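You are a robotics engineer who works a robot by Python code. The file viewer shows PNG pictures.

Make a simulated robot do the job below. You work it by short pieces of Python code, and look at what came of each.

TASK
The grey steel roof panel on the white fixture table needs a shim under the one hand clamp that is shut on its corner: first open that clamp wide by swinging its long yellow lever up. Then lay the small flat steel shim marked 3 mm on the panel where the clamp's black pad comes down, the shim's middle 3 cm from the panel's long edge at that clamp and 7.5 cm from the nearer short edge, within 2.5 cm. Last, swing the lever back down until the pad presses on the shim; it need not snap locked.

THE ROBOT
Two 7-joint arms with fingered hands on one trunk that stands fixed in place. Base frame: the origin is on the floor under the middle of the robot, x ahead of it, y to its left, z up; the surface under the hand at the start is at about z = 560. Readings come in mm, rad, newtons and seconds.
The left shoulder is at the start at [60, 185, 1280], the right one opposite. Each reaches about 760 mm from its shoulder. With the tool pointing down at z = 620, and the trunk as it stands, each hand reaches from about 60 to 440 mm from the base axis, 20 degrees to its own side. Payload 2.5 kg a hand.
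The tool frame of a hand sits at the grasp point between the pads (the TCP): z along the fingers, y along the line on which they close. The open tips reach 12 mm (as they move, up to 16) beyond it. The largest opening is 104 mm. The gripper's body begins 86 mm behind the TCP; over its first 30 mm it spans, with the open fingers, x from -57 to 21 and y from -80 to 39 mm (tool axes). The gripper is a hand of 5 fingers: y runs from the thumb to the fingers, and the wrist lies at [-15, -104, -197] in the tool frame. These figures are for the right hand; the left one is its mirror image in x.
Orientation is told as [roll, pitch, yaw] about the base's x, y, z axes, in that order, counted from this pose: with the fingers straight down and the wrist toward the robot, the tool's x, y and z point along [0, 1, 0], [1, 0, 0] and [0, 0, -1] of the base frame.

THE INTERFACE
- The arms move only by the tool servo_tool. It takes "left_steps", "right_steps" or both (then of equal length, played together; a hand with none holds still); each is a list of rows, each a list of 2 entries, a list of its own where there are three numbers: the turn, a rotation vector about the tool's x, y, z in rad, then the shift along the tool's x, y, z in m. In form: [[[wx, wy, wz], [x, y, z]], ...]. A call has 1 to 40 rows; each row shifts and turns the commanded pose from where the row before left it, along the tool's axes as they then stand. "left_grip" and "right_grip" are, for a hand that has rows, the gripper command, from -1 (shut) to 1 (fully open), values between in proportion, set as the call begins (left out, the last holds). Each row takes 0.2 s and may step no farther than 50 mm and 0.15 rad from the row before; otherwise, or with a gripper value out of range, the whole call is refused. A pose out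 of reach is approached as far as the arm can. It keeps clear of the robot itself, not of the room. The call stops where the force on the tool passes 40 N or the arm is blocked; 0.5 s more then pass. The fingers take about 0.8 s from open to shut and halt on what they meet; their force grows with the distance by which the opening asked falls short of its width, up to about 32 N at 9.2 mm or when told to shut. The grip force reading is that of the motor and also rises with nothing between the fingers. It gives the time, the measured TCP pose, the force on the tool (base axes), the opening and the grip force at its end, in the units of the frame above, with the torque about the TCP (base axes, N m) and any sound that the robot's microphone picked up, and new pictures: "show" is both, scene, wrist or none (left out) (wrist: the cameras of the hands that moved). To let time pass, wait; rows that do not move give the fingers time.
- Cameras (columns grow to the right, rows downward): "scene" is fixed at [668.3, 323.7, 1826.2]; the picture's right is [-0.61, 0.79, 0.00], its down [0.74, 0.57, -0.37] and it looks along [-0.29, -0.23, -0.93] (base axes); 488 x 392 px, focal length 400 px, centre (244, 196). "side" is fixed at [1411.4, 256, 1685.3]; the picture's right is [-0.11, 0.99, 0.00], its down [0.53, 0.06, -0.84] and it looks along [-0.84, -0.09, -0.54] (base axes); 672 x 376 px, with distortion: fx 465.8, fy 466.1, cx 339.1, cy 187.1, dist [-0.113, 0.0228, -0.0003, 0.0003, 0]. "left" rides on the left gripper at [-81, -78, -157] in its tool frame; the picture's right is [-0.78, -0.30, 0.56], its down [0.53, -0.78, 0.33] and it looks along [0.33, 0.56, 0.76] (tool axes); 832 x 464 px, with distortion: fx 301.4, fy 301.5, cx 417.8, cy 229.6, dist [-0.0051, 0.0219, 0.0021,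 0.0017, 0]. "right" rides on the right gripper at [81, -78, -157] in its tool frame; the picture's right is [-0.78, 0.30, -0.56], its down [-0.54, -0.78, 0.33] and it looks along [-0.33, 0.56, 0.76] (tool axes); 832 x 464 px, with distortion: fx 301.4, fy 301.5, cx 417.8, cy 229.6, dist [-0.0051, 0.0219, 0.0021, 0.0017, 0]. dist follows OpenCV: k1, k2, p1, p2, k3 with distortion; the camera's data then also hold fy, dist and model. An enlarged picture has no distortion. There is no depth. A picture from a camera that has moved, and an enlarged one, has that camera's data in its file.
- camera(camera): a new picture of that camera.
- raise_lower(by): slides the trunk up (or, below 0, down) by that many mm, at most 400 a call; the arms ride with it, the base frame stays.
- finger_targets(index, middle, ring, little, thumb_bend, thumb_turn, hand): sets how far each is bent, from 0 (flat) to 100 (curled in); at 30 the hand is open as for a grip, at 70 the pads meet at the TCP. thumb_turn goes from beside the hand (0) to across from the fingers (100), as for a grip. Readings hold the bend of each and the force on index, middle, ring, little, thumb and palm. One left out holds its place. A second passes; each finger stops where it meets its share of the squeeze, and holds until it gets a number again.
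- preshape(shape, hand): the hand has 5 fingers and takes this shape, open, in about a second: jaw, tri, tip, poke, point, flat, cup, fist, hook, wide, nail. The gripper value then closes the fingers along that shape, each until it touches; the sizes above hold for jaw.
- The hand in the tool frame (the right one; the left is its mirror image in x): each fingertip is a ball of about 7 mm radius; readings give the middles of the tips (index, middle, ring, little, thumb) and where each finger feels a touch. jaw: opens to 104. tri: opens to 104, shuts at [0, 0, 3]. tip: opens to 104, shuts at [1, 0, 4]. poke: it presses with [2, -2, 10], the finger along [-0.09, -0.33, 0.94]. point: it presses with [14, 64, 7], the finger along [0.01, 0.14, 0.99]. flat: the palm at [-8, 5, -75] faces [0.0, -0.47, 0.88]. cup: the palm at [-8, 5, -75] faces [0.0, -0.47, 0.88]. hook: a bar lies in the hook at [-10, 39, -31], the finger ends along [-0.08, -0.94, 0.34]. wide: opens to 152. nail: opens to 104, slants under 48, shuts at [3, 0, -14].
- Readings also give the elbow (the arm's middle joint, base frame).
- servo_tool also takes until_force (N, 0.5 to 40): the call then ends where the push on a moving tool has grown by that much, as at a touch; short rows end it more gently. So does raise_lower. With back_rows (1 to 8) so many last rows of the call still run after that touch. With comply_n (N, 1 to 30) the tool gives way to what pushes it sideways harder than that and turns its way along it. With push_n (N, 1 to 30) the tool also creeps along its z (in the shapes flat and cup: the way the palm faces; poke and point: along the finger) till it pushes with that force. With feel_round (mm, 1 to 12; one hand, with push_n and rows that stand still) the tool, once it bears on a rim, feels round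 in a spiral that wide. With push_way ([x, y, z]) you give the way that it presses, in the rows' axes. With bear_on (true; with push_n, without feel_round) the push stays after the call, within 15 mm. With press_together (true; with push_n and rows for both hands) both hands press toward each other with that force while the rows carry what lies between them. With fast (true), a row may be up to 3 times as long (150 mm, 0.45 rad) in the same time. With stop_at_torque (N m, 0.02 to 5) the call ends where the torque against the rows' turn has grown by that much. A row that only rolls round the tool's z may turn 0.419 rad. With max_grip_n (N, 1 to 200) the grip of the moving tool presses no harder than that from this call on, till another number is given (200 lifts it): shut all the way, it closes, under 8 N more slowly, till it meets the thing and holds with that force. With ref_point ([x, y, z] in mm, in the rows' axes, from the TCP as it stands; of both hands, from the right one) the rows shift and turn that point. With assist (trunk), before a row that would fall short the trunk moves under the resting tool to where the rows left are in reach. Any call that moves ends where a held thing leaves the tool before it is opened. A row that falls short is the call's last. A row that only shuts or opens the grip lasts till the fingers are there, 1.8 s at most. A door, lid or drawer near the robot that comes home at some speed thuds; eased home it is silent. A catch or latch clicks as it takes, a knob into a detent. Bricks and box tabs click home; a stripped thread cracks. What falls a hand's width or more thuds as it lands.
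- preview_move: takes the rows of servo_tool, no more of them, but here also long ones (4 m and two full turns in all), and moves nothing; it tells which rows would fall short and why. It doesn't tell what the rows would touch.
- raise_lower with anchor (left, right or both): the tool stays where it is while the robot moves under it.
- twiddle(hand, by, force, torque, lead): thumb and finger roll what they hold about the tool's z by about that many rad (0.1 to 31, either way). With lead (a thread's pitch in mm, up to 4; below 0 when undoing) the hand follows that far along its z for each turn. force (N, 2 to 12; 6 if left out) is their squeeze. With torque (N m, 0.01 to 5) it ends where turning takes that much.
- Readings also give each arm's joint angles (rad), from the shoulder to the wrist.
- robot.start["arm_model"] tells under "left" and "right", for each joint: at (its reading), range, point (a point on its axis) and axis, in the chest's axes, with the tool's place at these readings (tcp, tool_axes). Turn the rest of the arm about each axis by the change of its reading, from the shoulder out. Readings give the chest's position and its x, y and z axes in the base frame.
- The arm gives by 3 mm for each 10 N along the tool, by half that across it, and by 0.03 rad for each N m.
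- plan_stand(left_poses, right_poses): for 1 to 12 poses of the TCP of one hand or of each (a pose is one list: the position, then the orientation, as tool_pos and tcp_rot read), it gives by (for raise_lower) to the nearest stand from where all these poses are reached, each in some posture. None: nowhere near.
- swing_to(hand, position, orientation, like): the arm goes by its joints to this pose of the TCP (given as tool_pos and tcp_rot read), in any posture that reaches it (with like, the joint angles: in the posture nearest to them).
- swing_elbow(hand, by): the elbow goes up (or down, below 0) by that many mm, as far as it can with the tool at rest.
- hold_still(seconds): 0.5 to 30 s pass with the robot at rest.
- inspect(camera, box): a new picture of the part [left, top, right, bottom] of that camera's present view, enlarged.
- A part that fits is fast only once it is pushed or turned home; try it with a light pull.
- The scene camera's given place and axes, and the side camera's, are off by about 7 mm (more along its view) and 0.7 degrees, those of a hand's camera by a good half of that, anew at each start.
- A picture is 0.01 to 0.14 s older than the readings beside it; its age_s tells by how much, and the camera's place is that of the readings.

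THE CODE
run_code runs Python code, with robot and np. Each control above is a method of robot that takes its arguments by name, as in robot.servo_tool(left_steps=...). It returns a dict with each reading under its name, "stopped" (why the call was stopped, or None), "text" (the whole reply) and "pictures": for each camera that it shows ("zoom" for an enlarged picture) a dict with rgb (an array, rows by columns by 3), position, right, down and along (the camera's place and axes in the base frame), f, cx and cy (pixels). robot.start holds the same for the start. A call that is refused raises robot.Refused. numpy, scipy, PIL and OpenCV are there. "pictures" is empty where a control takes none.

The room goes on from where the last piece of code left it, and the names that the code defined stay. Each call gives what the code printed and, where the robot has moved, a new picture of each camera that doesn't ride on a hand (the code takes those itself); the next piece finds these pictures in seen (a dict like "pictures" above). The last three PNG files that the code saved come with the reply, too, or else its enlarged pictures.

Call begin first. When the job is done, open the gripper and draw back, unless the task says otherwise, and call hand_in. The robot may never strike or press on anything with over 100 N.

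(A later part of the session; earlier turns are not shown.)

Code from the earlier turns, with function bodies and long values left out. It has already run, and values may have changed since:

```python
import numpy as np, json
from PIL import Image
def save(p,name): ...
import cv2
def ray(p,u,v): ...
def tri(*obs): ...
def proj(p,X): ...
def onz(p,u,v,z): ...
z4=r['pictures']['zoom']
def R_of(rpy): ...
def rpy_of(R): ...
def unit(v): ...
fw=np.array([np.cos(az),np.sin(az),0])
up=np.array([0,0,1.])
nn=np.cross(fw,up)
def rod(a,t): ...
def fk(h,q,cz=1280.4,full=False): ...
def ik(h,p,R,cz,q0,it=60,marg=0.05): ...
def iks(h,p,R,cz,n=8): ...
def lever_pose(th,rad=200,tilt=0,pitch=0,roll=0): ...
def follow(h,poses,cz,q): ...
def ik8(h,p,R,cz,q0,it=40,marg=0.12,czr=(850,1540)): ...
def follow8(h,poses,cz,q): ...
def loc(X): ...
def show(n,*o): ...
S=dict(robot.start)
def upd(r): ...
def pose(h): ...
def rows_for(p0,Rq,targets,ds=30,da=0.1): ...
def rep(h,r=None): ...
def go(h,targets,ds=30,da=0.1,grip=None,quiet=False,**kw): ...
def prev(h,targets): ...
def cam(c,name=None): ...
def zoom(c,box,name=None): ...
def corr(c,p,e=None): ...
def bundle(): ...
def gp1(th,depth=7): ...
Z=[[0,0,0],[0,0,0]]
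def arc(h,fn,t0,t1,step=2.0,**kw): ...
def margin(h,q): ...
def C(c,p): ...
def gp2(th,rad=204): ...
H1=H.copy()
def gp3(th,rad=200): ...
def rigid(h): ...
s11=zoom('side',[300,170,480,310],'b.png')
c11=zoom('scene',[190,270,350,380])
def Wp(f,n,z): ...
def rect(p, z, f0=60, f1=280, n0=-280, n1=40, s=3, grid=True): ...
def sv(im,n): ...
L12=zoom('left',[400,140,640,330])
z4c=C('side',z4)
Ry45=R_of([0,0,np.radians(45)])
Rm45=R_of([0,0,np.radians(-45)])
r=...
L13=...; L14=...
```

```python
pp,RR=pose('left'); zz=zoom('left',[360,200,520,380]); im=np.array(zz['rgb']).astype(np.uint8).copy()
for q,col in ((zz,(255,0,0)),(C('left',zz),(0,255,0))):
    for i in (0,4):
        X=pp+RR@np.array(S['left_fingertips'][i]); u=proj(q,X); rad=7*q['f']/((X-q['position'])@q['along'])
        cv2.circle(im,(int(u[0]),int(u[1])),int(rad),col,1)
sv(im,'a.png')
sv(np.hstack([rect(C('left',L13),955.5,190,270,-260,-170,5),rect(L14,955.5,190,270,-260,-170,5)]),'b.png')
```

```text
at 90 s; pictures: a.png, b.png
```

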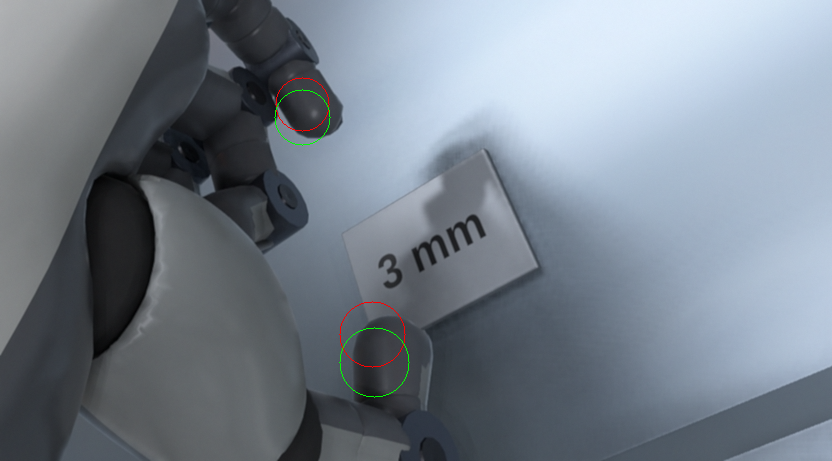

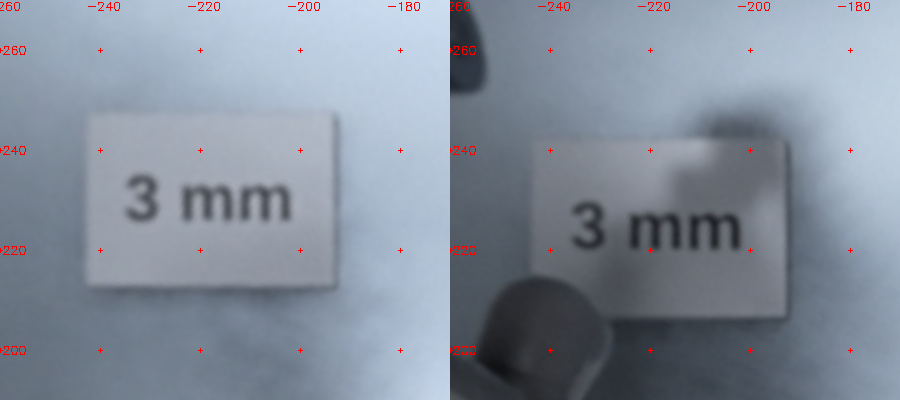

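```python
go('left',[(Wp(227,-219,952),Ry45)],ds=8,until_force=3)
zoom('left',[340,190,500,370],'a.png'); zoom('side',[410,215,490,285],'b.png'); print(loc(pose('left')[0]))
```

```text
left stopped: None | pos [559.2, 430.2, 951.4] rot [0.001, -0.002, 0.783] F [0.4, -0.5, 0.0] T [0.05, -0.02, -0.04] open 46.9 gf 0.0 ff [0.0, 0.1, 0.1, 0.1, 0.1, 0.1] cz 1181.0
[ 227.3 -218.1   40.6]
at 91 s; pictures: scene, side, a.png, b.png
```

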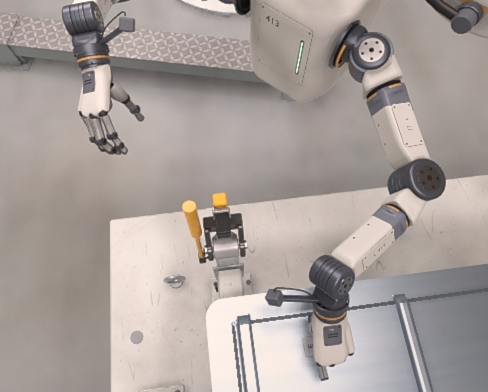

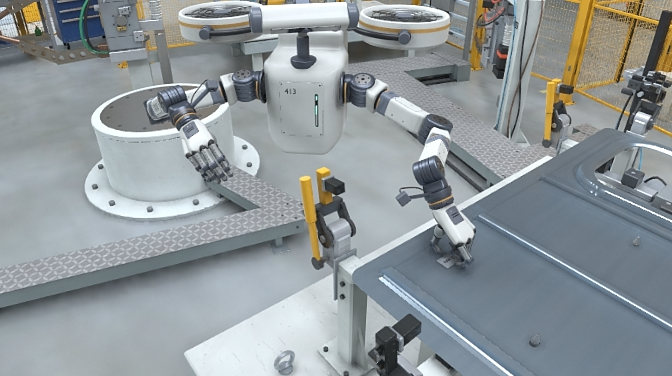

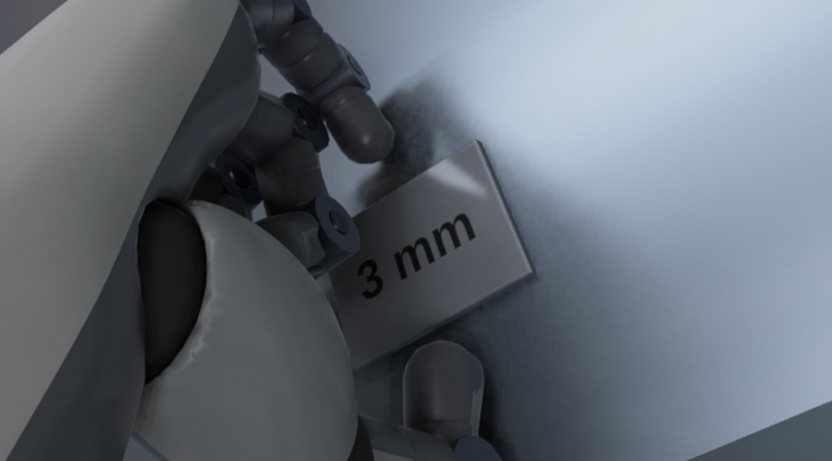

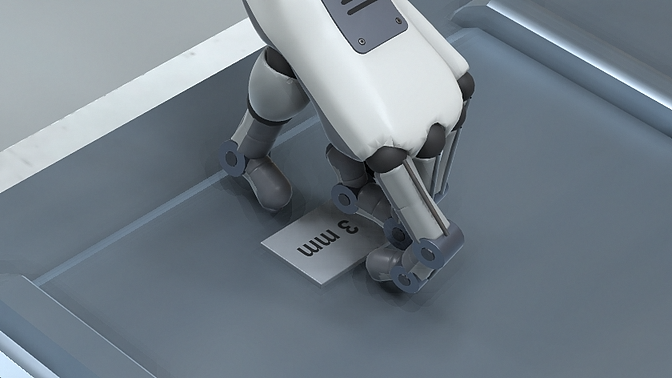

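```python
r=upd(robot.servo_tool(left_steps=[Z]*10,push_n=3)); rep('left'); print(S['left_fingertips'])
zpick=S['left_tool_pos'][2]
if S['left_wrist_force'][2]<1.5:
    r=upd(robot.servo_tool(left_steps=[Z]*8,push_n=3)); rep('left')
r=upd(robot.servo_tool(left_steps=[Z]*10,left_grip=-1,max_grip_n=5,push_n=3)); rep('left'); print(S['left_fingertips'],S.get('left_touch'))
zpick=S['left_tool_pos'][2]
zoom('left',[340,190,500,370],'a.png')
r=upd(robot.servo_tool(left_steps=[[[0,0,0],[0,0,-0.008]]]*2)); rep('left'); print(S['left_fingertips'],S.get('left_touch'))
zoom('left',[340,190,500,370],'b.png'); zoom('side',[410,215,490,285],'c.png')
```

```text
left stopped: None | pos [558.9, 430.4, 950.6] rot [-0.001, -0.003, 0.786] F [-0.9, -0.1, 3.2] T [-0.06, 0.1, 0.0] open 46.4 gf 0.1 ff [0.0, 0.1, 0.1, 0.1, 3.6, 0.0] cz 1181.0
[[-0.8, 30.0, -13.9], [9.3, -5.2, -47.1], [25.3, -7.4, -54.6], [37.2, -8.7, -62.5], [-0.9, -30.6, -15.3]]
left stopped: None | pos [558.6, 430.6, 950.5] rot [-0.002, 0.002, 0.786] F [0.3, 0.2, 2.5] T [0.0, 0.0, 0.01] open 29.2 gf 5.3 ff [6.9, 0.1, 0.1, 0.0, 5.8, 0.1] cz 1181.0
[[-1.8, 21.0, -13.8], [8.9, -2.8, -57.7], [24.2, -6.2, -63.5], [37.2, -6.2, -69.0], [-2.5, -23.7, -13.9]] [[-1.3, 17.2, -8.3], None, None, None, [1.0, -17.3, -7.8]]
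left stopped: None | pos [557.4, 430.2, 962.2] rot [0.0, 0.004, 0.786] F [0.2, -0.1, 0.0] T [-0.01, 0.07, -0.01] open 27.9 gf 5.1 ff [4.7, 0.0, 0.0, 0.0, 4.6, 0.0] cz 1180.9
[[-1.9, 21.5, -13.1], [8.9, -2.8, -57.7], [24.2, -6.2, -63.5], [37.2, -6.2, -69.0], [-2.5, -23.7, -13.9]] [[2.0, 16.6, -7.0], None, None, None, [1.6, -17.9, -6.8]]
at 98 s; pictures: scene, side, a.png, b.png, c.png
```

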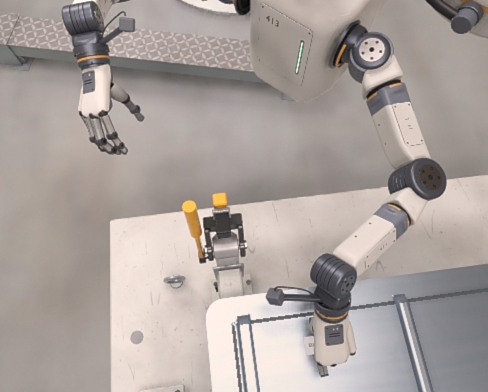

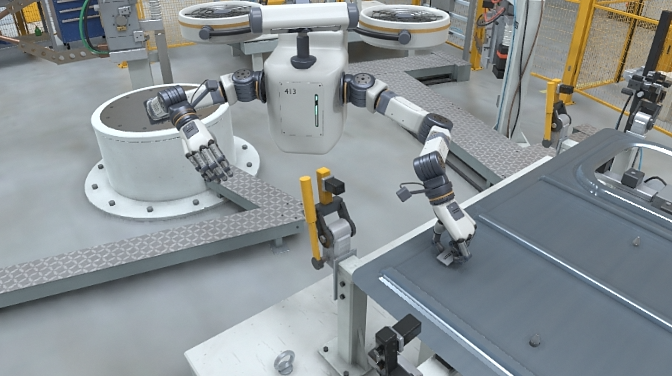

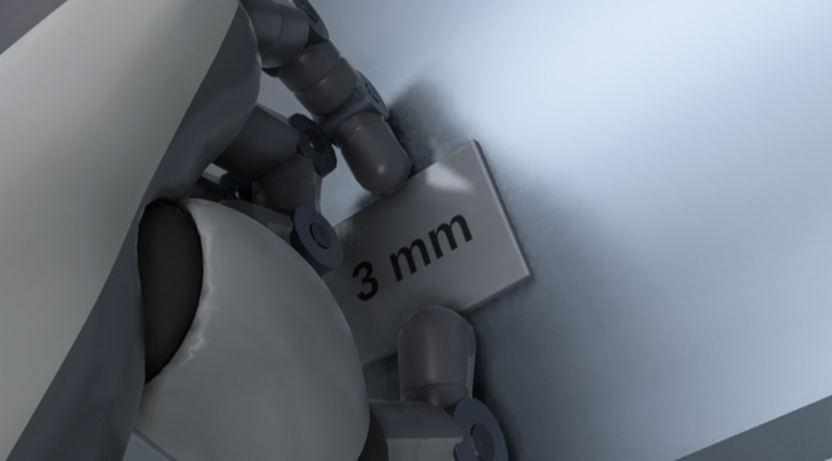

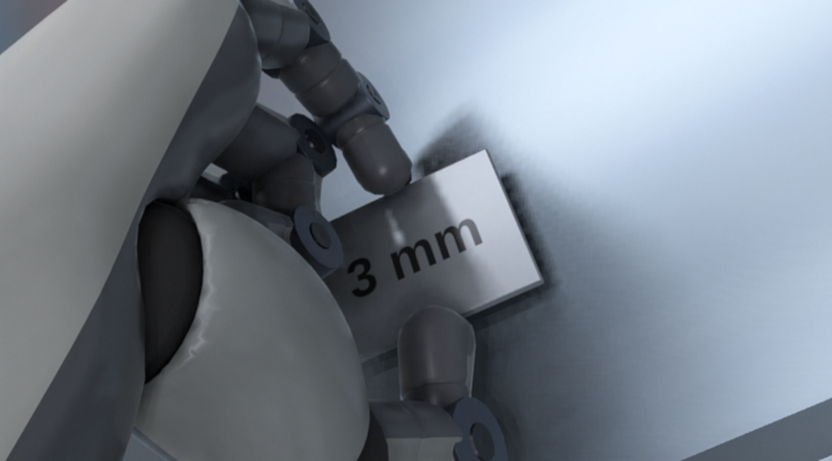

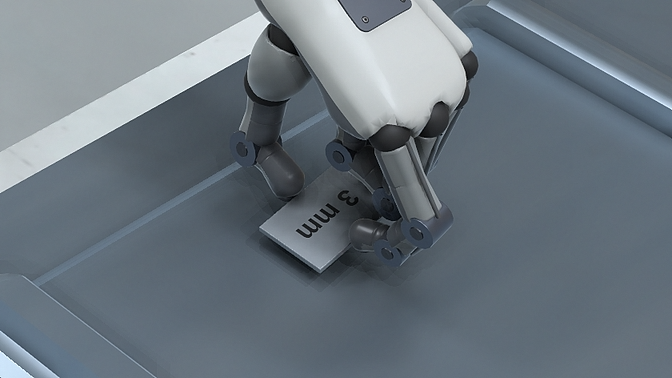

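```python
r=upd(robot.servo_tool(left_steps=[[[0,0,0],[0,0,0.002]]]*7,until_force=2)); rep('left'); print(S['left_fingertips'],S.get('left_touch'))
za=zoom('left',[340,190,500,370],'a.png'); sa=zoom('side',[410,215,490,285],'c.png')
sv(np.hstack([rect(za,959.5,190,270,-260,-170,5),rect(C('left',za),959.5,190,270,-260,-170,5)]),'b.png'); print(loc(pose('left')[0]))
```

```text
left stopped: stopped in row 7 (left hand): the held thing left the tool; the commanded pose is now the measured one | pos [558.1, 431.9, 952.5] rot [0.0, 0.004, 0.786] F [-0.5, -0.1, -0.5] T [0.02, -0.01, -0.01] open 12.4 gf 0.1 ff [0.1, 0.0, 0.0, 0.0, 0.1, 0.0] cz 1181.0
[[-2.7, 10.9, -13.1], [9.8, -3.8, -48.1], [25.2, -7.7, -55.9], [35.6, -8.0, -62.3], [-2.1, -15.0, -15.2]] [[2.0, 16.6, -7.0], None, None, None, [1.6, -17.9, -6.8]]
[ 227.8 -220.1   41.7]
at 100 s; pictures: scene, side, a.png, c.png, b.png
```

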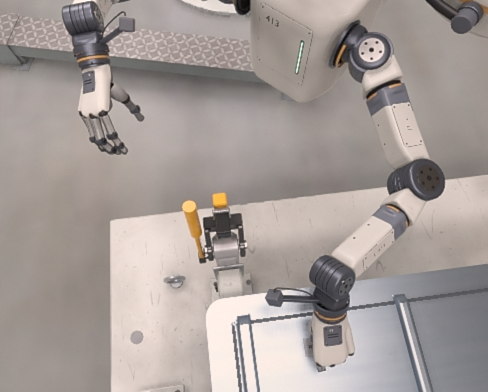

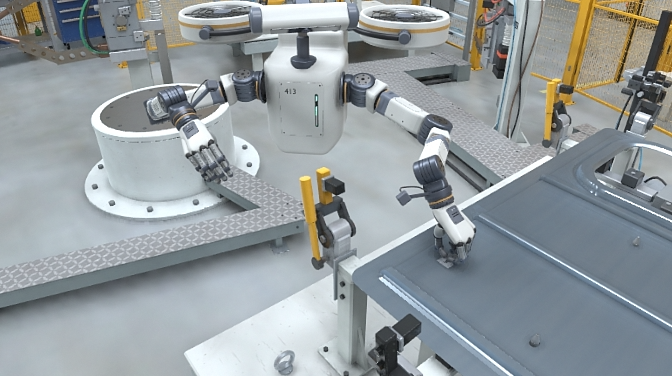

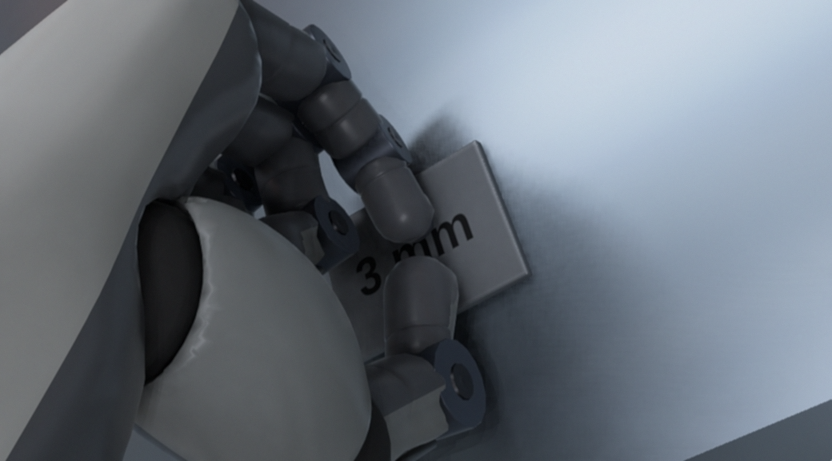

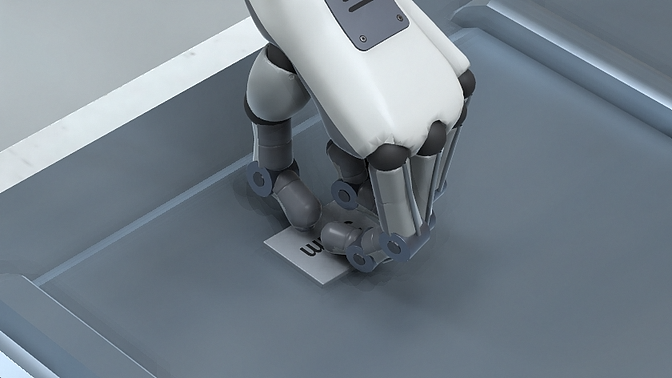

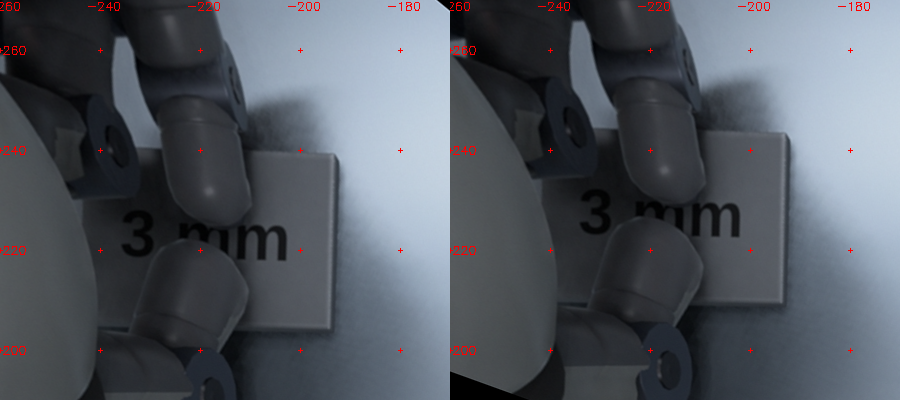

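```python
go('left',[(Wp(226,-217.5,960),Ry45)],ds=8)
r=upd(robot.servo_tool(left_steps=[Z]*5,left_grip=-0.1)); rep('left')
go('left',[(Wp(226,-217.5,952),Ry45)],ds=3,until_force=3)
r=upd(robot.servo_tool(left_steps=[Z]*10,push_n=5)); rep('left'); print(S['left_fingertips'],r.get('left_touch'))
zoom('left',[340,190,500,370],'a.png'); zoom('side',[410,215,490,285],'c.png')
```

```text
left stopped: None | pos [558.8, 427.9, 960.1] rot [0.0, 0.004, 0.786] F [-0.3, 0.6, -0.1] T [-0.05, 0.02, 0.0] open 0.0 gf 5.0 ff [0.0, 0.0, 0.0, 0.1, 0.0, 0.0] cz 1181.0
left stopped: None | pos [558.9, 427.9, 960.0] rot [0.0, 0.004, 0.786] F [-0.4, -0.6, -0.5] T [-0.03, -0.01, 0.0] open 48.0 gf 0.1 ff [0.1, 0.1, 0.1, 0.0, 0.0, 0.1] cz 1181.0
left stopped: None | pos [558.3, 429.2, 952.5] rot [-0.001, -0.005, 0.786] F [0.7, -0.7, 0.3] T [0.0, -0.02, 0.05] open 48.0 gf 0.0 ff [0.0, 0.1, 0.0, 0.0, 0.0, 0.1] cz 1181.0
left stopped: None | pos [558.5, 428.7, 949.8] rot [-0.003, -0.005, 0.786] F [-1.3, 0.3, 5.3] T [-0.06, 0.05, 0.01] open 45.7 gf 0.1 ff [0.5, 0.0, 0.1, 0.0, 4.2, 0.0] cz 1181.0
[[-1.3, 29.8, -14.0], [8.1, -4.4, -46.9], [24.9, -7.4, -55.1], [35.9, -7.5, -62.2], [-1.0, -31.2, -14.9]] [[-4.9, 27.1, -5.6], None, None, None, [1.6, -24.7, -7.4]]
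at 106 s; pictures: scene, side, a.png, c.png
```

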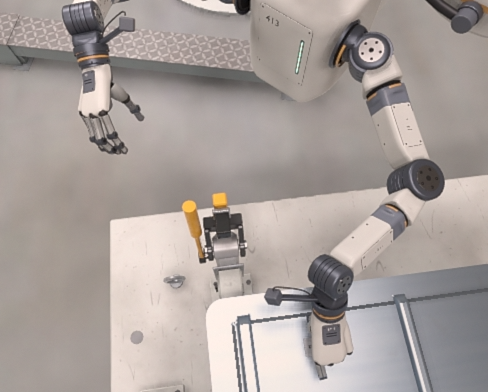

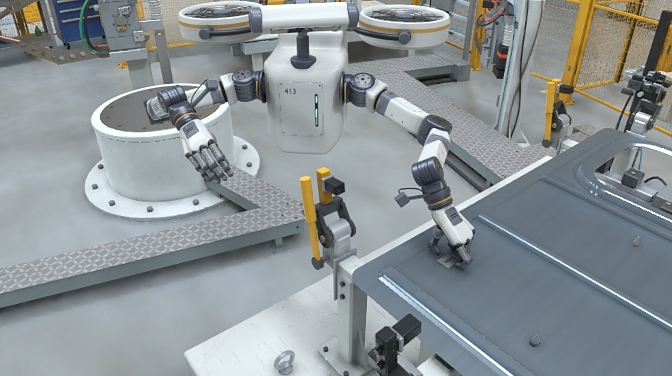

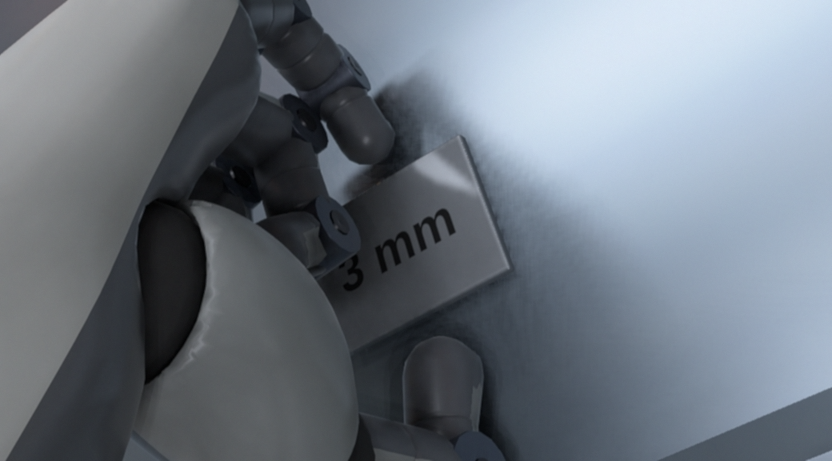

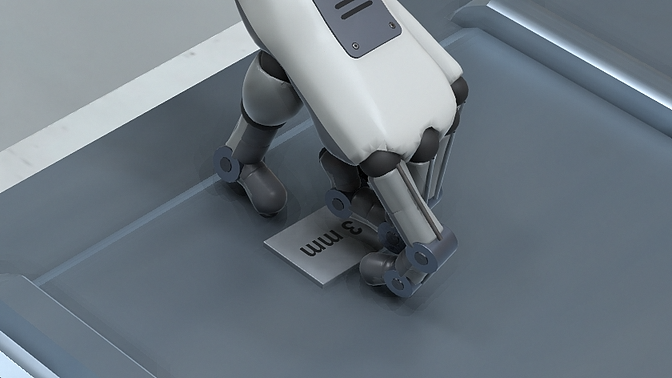

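```python
r=upd(robot.servo_tool(left_steps=[Z]*10,left_grip=-1,max_grip_n=5,push_n=4)); rep('left'); print(S['left_fingertips'],r.get('left_touch'))
zpick=S['left_tool_pos'][2]
zoom('left',[340,190,500,370],'a.png')
r=upd(robot.servo_tool(left_steps=[[[0,0,0],[0,0,-0.004]]]*4)); rep('left'); print(S['left_fingertips'],r.get('left_touch'))
r=upd(robot.hold_still(seconds=1.5)); rep('left'); print(S['left_fingertips'],r.get('left_touch'))
zoom('left',[340,190,500,370],'b.png'); zoom('side',[410,215,490,285],'c.png')
```

```text
left stopped: None | pos [558.5, 428.6, 949.4] rot [-0.004, -0.01, 0.787] F [-0.1, -0.4, 4.8] T [0.05, 0.0, 0.04] open 30.3 gf 5.0 ff [6.3, 0.0, 0.0, 0.1, 6.0, 0.0] cz 1181.0
[[-2.2, 21.8, -14.3], [8.0, -3.1, -57.4], [24.2, -6.4, -62.6], [36.6, -6.9, -68.9], [-1.9, -24.2, -15.2]] [[0.3, 17.6, -7.7], None, None, None, [-0.2, -18.4, -9.5]]
left stopped: None | pos [559.4, 428.4, 961.6] rot [-0.001, -0.006, 0.785] F [-0.9, 0.0, -0.9] T [-0.04, 0.02, 0.0] open 30.0 gf 4.9 ff [3.9, 0.0, 0.0, 0.0, 4.0, 0.0] cz 1181.0
[[-2.2, 21.8, -14.3], [8.0, -3.1, -57.4], [25.2, -5.4, -64.2], [36.6, -6.9, -68.9], [-1.9, -24.2, -15.2]] [[1.0, 16.6, -7.9], None, None, None, [0.9, -18.6, -7.4]]
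left stopped: None | pos [559.5, 428.5, 961.6] rot [-0.001, -0.006, 0.785] F [0.6, -0.6, -1.0] T [0.0, -0.01, -0.02] open 30.0 gf 5.6 ff [3.9, 0.0, 0.0, 0.0, 3.9, 0.0] cz 1181.0
[[-2.2, 21.8, -14.3], [8.0, -3.1, -57.4], [25.2, -5.4, -64.2], [36.6, -6.9, -68.9], [-1.9, -24.2, -15.2]] [[0.9, 17.1, -7.8], None, None, None, [0.7, -17.4, -8.0]]
at 111 s; pictures: scene, side, a.png, b.png, c.png
```

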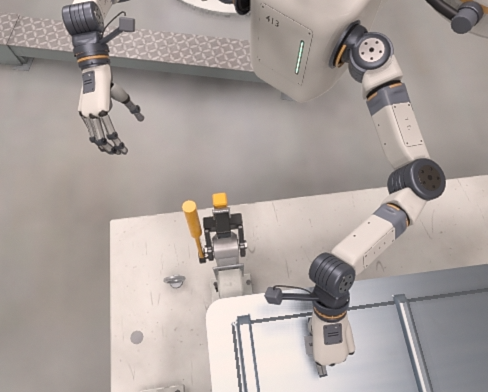

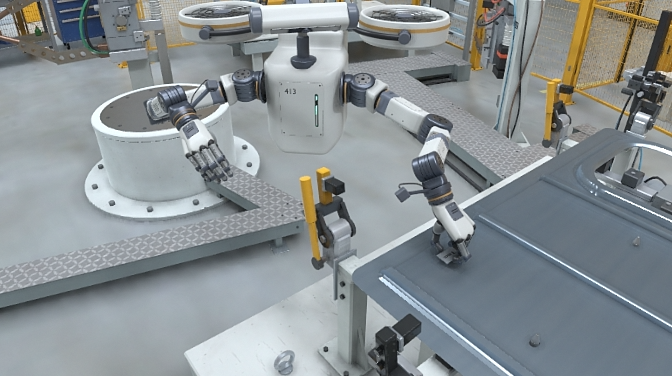

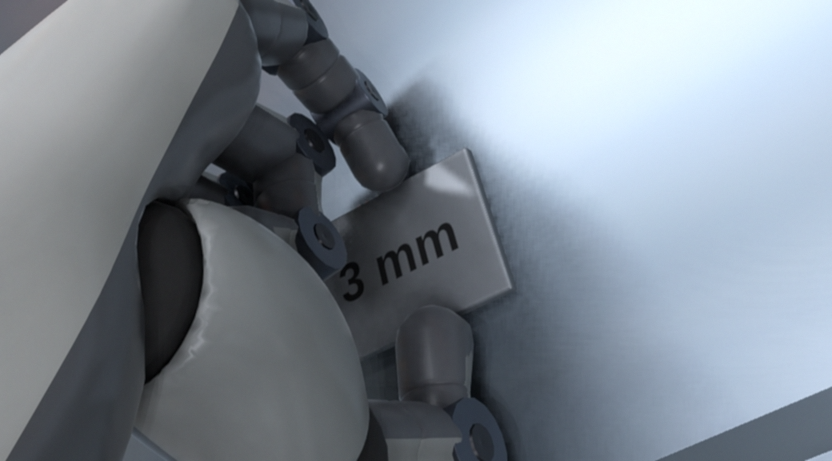

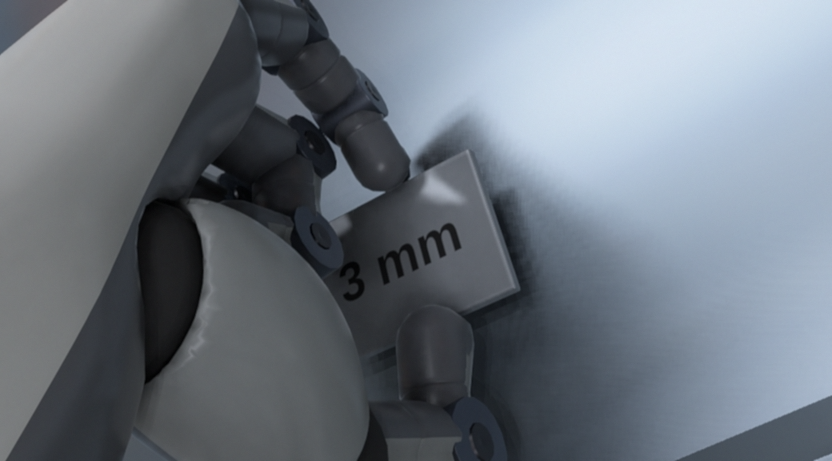

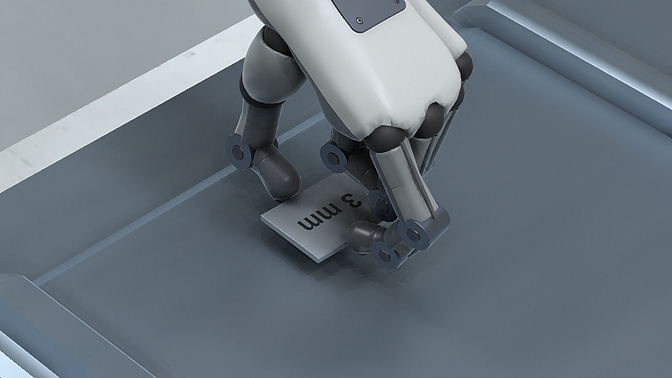

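```python
go('left',[(Wp(136,-190,961.6),Ry45)],ds=5); print(S['left_fingertips'],loc(pose('left')[0]))
zb=cam('left','a.png'); sb=zoom('side',[290,150,480,310],'c.png')
sv(np.hstack([rect(zb,951,80,200,-240,-120,4),rect(C('left',zb),951,80,200,-240,-120,4)]),'b.png')
```

```text
left stopped: None | pos [512.3, 346.3, 962.1] rot [-0.001, -0.001, 0.784] F [1.0, 0.3, -0.5] T [-0.02, 0.01, 0.0] open 30.0 gf 4.6 ff [3.8, 0.0, 0.1, 0.1, 4.0, 0.0] cz 1181.0
[[-2.2, 21.8, -14.3], [8.0, -3.1, -57.4], [25.2, -5.4, -64.2], [36.6, -6.9, -68.9], [-1.9, -24.2, -15.2]] [ 134.8 -192.    51.3]
at 115 s; pictures: scene, side, a.png, c.png, b.png
```

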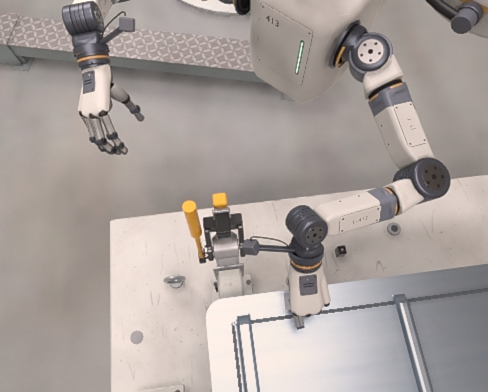

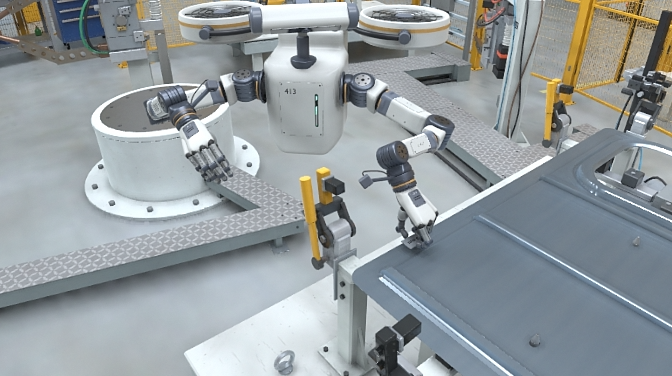

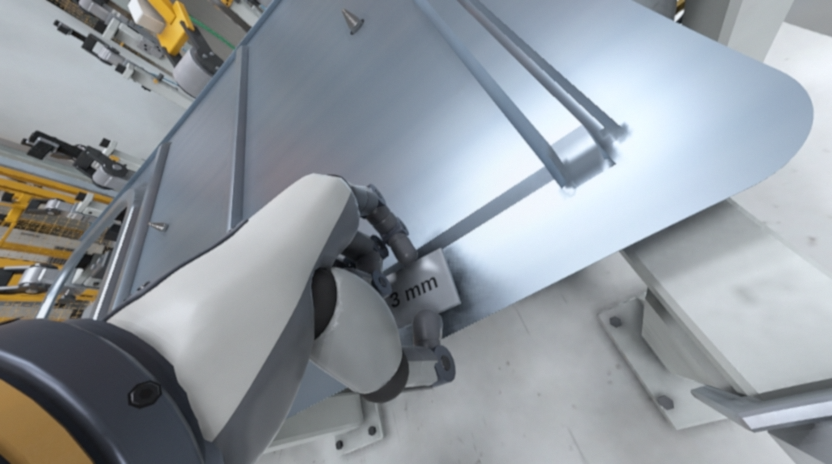

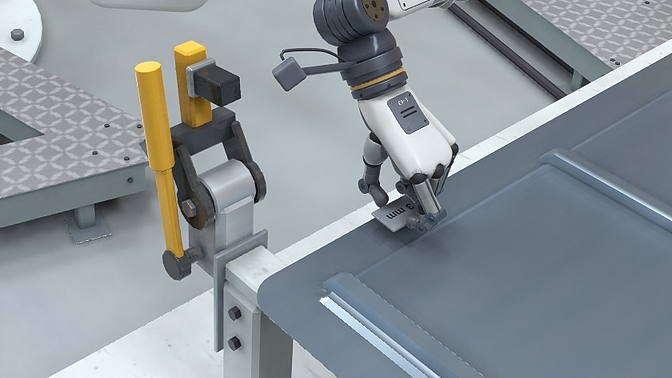

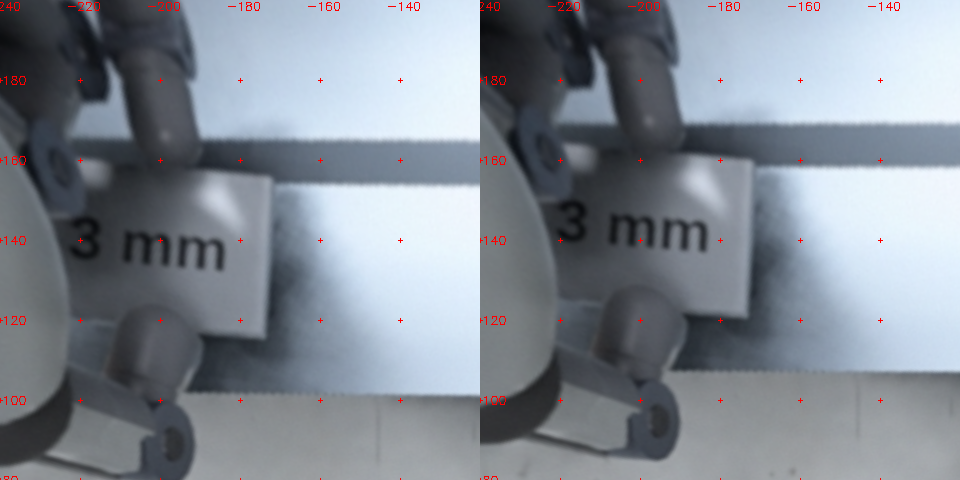

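```python
Rp=R_of([0,0,np.radians(47)])
go('left',[(Wp(132,-185,953),Rp)],ds=4)
r=upd(robot.servo_tool(left_steps=[[[0,0,0],[0,0,0.001]]]*14,until_force=1.5)); rep('left'); print(S['left_fingertips'],r.get('left_touch'),loc(pose('left')[0]))
zoom('left',[340,190,500,370],'a.png'); zoom('side',[380,205,460,275],'c.png')
```

```text
left stopped: None | pos [517.2, 339.1, 953.6] rot [0.0, 0.004, 0.816] F [-0.5, 0.8, -0.7] T [-0.02, 0.0, 0.0] open 30.0 gf 4.6 ff [3.8, 0.0, 0.0, 0.0, 3.9, 0.1] cz 1181.0
left stopped: stopped in row 11 (left hand): the force on the tool changed by as much as was asked; the commanded pose now lies on the row's line, as far along as the tool got | pos [516.8, 337.6, 945.3] rot [-0.001, 0.002, 0.814] F [-1.0, -0.9, 0.2] T [0.02, -0.04, 0.01] open 30.0 gf 5.3 ff [4.9, 0.1, 0.0, 0.1, 4.4, 0.1] cz 1180.9
[[-2.2, 21.8, -14.3], [8.0, -3.1, -57.4], [25.2, -5.4, -64.2], [36.6, -6.9, -68.9], [-1.9, -24.2, -15.2]] [[1.5, 18.7, -8.4], None, None, None, [0.5, -18.2, -7.7]] [ 131.9 -182.6   34.5]
at 118 s; pictures: scene, side, a.png, c.png
```

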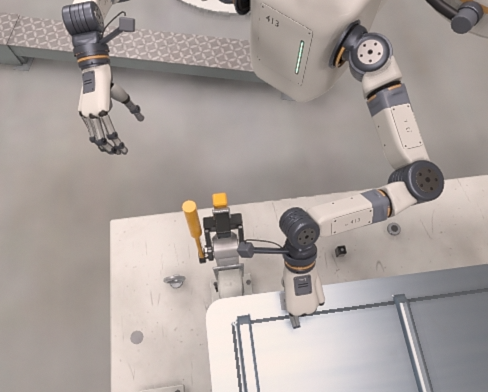

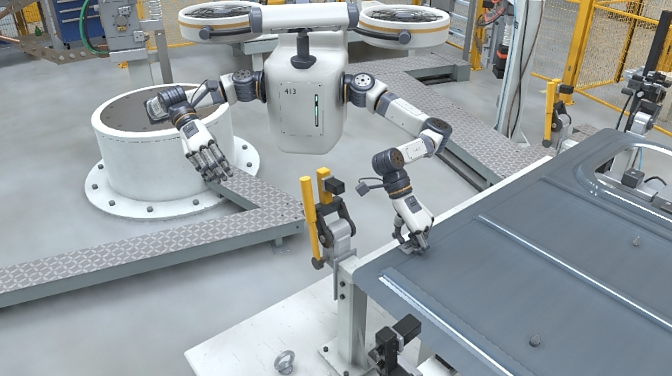

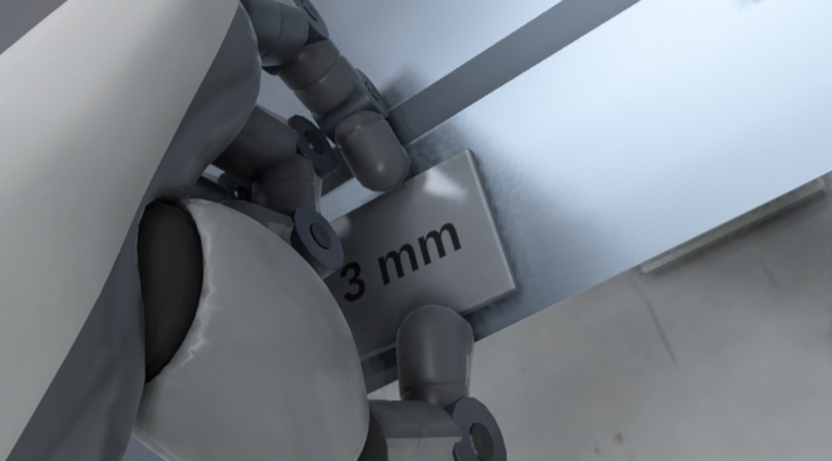

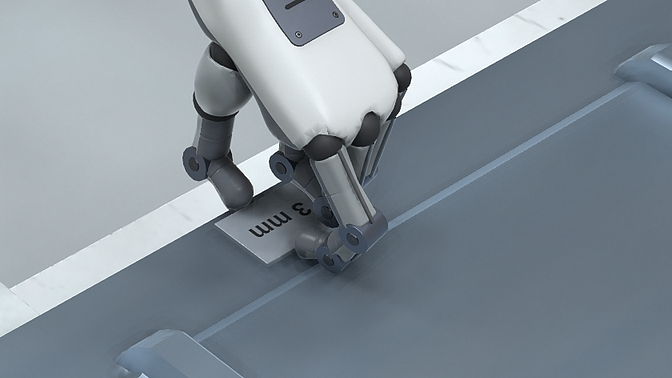

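```python
r=upd(robot.servo_tool(left_steps=[Z]*5,left_grip=-0.25)); rep('left')
r=upd(robot.servo_tool(left_steps=[[[0,0,0],[0,0,-0.005]]]*6)); rep('left')
Lq=cam('left')
r=prev('left',[(Wp(131,-184,1000),Ry45),(Wp(131,-184,1000),Rm45),(Wp(131,-184,945),Rm45),(Wp(129,-66,950),Rm45)])
if 'every row' in r['text']:
    go('left',[(Wp(131,-184,1000),Ry45),(Wp(131,-184,1000),Rm45)],grip=0.12)
    print(S['left_joint angles'],S['left_fingertips'])
Lq2=cam('left','a.png'); sq=zoom('side',[330,200,470,300])
sv(np.hstack([rect(C('left',Lq),955,90,190,-230,-130,4),rect(C('left',Lq2),955,90,190,-230,-130,4),rect(C('side',sq),955,90,190,-230,-130,4)]),'b.png')
```

```text
left stopped: None | pos [515.3, 337.4, 944.9] rot [-0.001, 0.002, 0.814] F [0.0, -0.3, 2.5] T [0.05, -0.06, -0.01] open 38.9 gf 0.1 ff [1.7, 0.1, 0.0, 0.0, 0.1, 0.0] cz 1181.0
left stopped: None | pos [514.9, 337.9, 974.4] rot [-0.001, 0.004, 0.814] F [0.6, 0.6, 1.4] T [0.0, -0.01, -0.01] open 40.0 gf 0.2 ff [0.0, 0.0, 0.1, 0.1, 0.0, 0.0] cz 1181.0
12 every row is in reach
left fingertips at the last pose, as now bent (base frame): [[617.0, 235.0, 964.0], [601.0, 263.0, 998.0], [611.0, 277.0, 1007.0], [617.0, 286.0, 1013.0], [577.0, 273.0, 966.0]]
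left stopped: None | pos [515.6, 338.8, 1001.1] rot [0.004, -0.001, -0.778] F [-0.9, 0.5, 0.4] T [0.04, -0.03, 0.03] open 57.9 gf 0.0 ff [0.0, 0.0, 0.0, 0.0, 0.1, 0.0] cz 1177.8
[1.182, 1.063, -0.859, 1.215, 1.684, -1.351, -0.73] [[0.9, 36.3, -7.4], [7.9, -4.3, -46.4], [25.3, -6.5, -55.0], [36.1, -8.9, -61.6], [-0.1, -36.7, -7.1]]
at 125 s; pictures: scene, side, a.png, b.png
```

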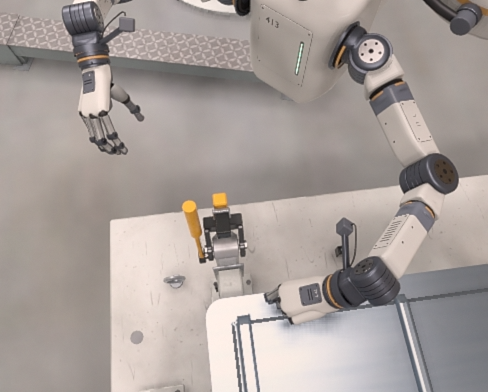

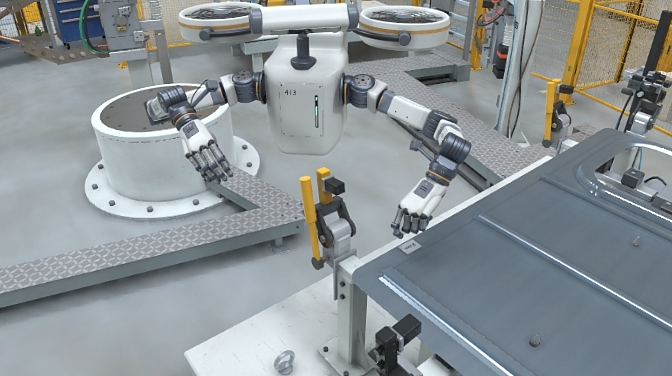

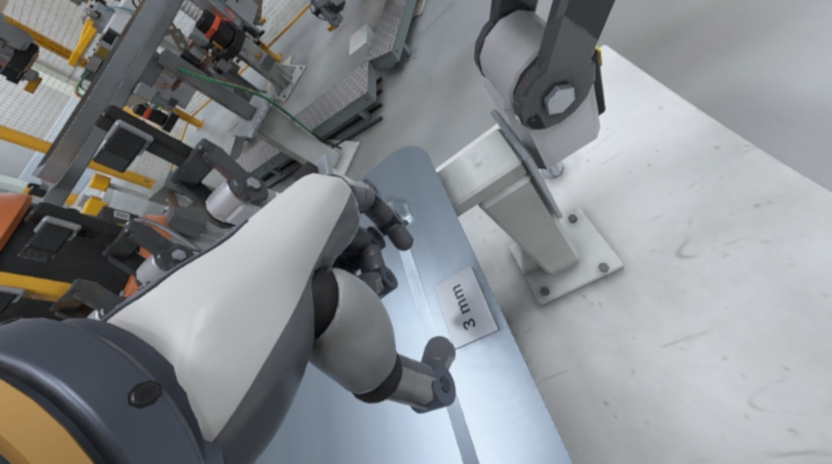

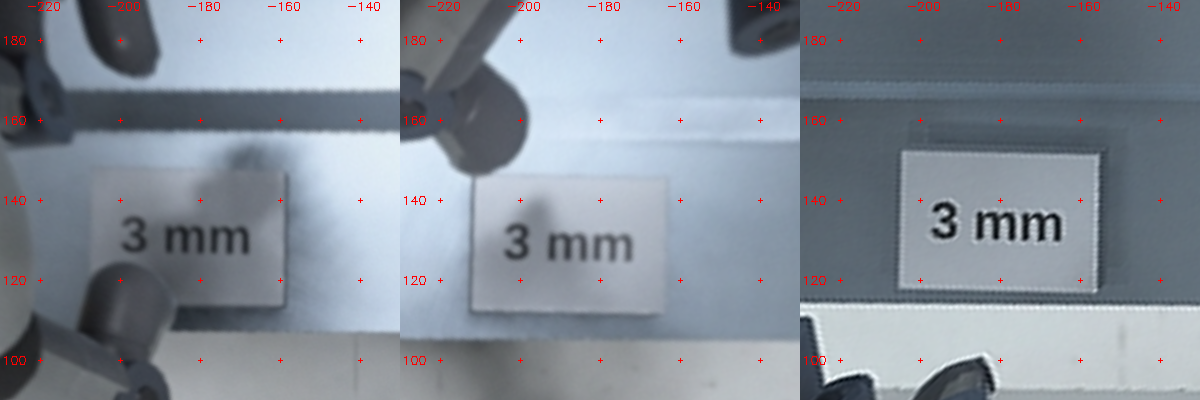

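```python
go('left',[(Wp(130,-185.5,962),Rm45)],ds=8,grip=0.04); print(S['left_fingertips'],loc(pose('left')[0]))
go('left',[(Wp(130,-185.5,953),Rm45)],ds=3,until_force=2); print(S['left_fingertips'],loc(pose('left')[0]))
zc=zoom('left',[340,190,500,380],'a.png'); zoom('side',[370,205,450,275],'c.png')
```

```text
left stopped: None | pos [513.5, 336.8, 961.0] rot [-0.005, -0.001, -0.792] F [0.0, 0.2, -0.2] T [0.0, 0.0, -0.03] open 54.3 gf 0.0 ff [0.0, 0.1, 0.1, 0.0, 0.1, 0.0] cz 1177.8
[[0.1, 33.3, -8.9], [8.7, -4.1, -46.8], [25.3, -6.5, -55.0], [36.1, -8.9, -61.6], [-0.6, -35.7, -9.8]] [ 129.  -184.4   50.2]
left stopped: None | pos [512.4, 339.0, 952.9] rot [0.005, -0.002, -0.782] F [-0.8, -0.4, -0.1] T [0.02, -0.02, -0.01] open 54.3 gf 0.0 ff [0.0, 0.0, 0.0, 0.0, 0.1, 0.1] cz 1177.8
[[0.1, 33.3, -8.9], [8.7, -4.1, -46.8], [25.3, -6.5, -55.0], [36.1, -8.9, -61.6], [-0.6, -35.7, -9.8]] [ 129.8 -186.7   42.1]
at 128 s; pictures: scene, side, a.png, c.png
```

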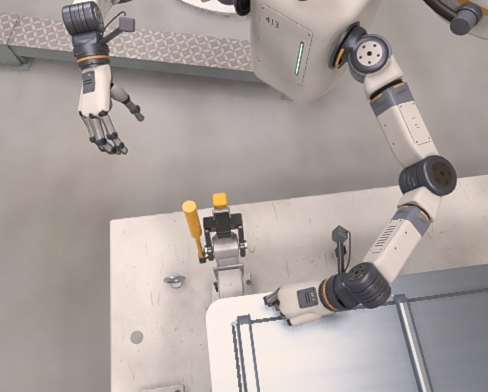

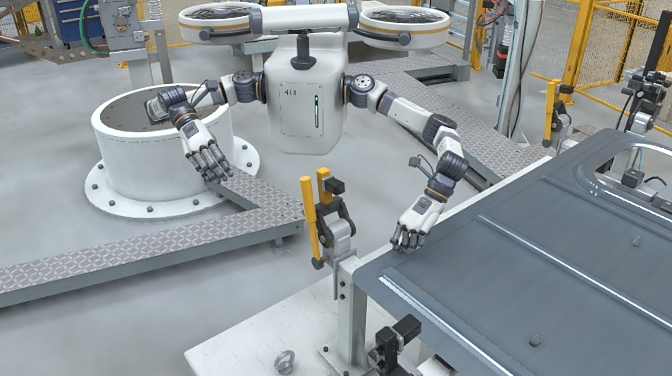

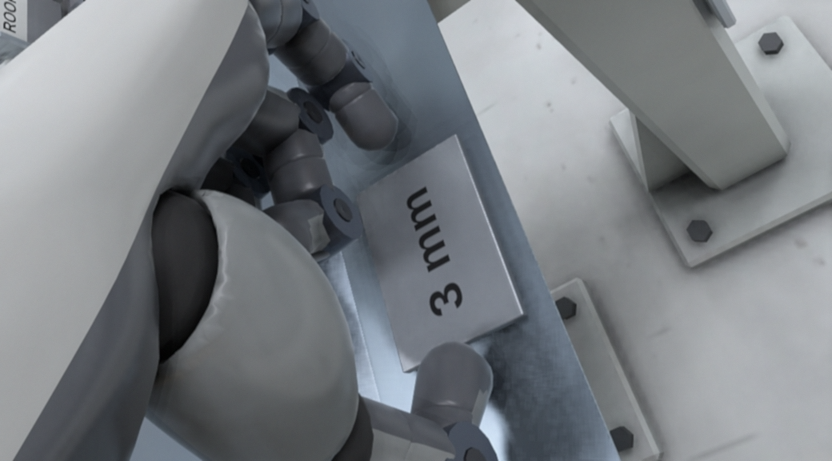

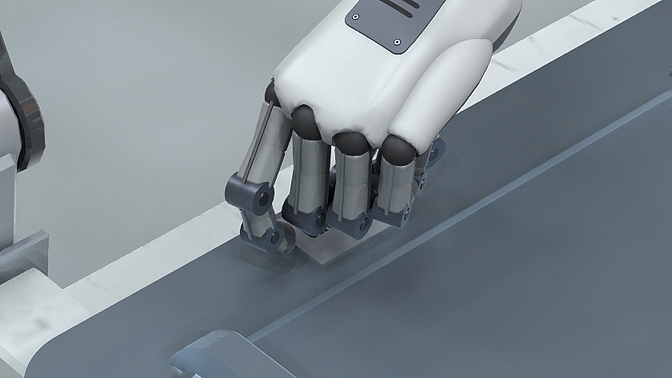

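```python
r=upd(robot.servo_tool(left_steps=[Z]*8,push_n=3)); rep('left'); print(S['left_fingertips'],r.get('left_touch'),loc(pose('left')[0]))
r=upd(robot.servo_tool(left_steps=[Z]*6,left_grip=-0.06)); rep('left'); print(S['left_fingertips'],r.get('left_touch'))
r=upd(robot.servo_tool(left_steps=[Z]*10,push_n=5)); rep('left'); print(S['left_fingertips'],r.get('left_touch'),loc(pose('left')[0]))
zc=zoom('left',[340,190,500,380],'a.png'); sc2=zoom('side',[370,205,450,275],'c.png')
```

```text
left stopped: None | pos [514.6, 339.5, 949.6] rot [0.005, -0.004, -0.782] F [-0.1, 1.4, 2.9] T [0.0, -0.02, 0.0] open 54.0 gf 0.0 ff [1.2, 0.1, 0.0, 0.1, 1.5, 0.1] cz 1177.8
[[-0.4, 33.4, -10.3], [8.7, -4.1, -46.8], [25.3, -6.5, -55.0], [36.1, -8.9, -61.6], [-0.4, -34.9, -11.2]] [[-2.7, 32.5, -1.0], None, None, None, [4.5, -31.5, -1.4]] [ 131.7 -185.5   38.8]
left stopped: None | pos [514.0, 338.5, 947.7] rot [0.005, -0.002, -0.782] F [-0.9, -0.4, 1.5] T [0.01, 0.01, -0.03] open 52.1 gf 5.0 ff [0.6, 0.0, 0.0, 0.0, 0.9, 0.0] cz 1177.8
[[-0.8, 29.1, -10.6], [8.6, -3.0, -56.5], [25.3, -5.7, -63.7], [36.9, -5.8, -69.2], [0.3, -30.2, -11.8]] [[2.6, 24.5, -4.9], None, None, None, [1.3, -24.9, -5.0]]
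left stopped: None | pos [514.5, 339.2, 946.7] rot [0.007, -0.002, -0.779] F [-0.3, 0.9, 5.6] T [0.07, 0.04, -0.02] open 50.1 gf 5.1 ff [1.7, 0.0, 0.1, 0.0, 4.3, 0.0] cz 1177.8
[[-0.5, 29.2, -11.6], [8.6, -3.0, -56.5], [24.9, -4.7, -63.9], [36.9, -5.8, -69.2], [0.7, -29.7, -13.5]] [[0.1, 25.3, -6.6], None, None, None, [-0.5, -24.9, -7.1]] [ 131.4 -185.4   35.9]
at 133 s; pictures: scene, side, a.png, c.png
```

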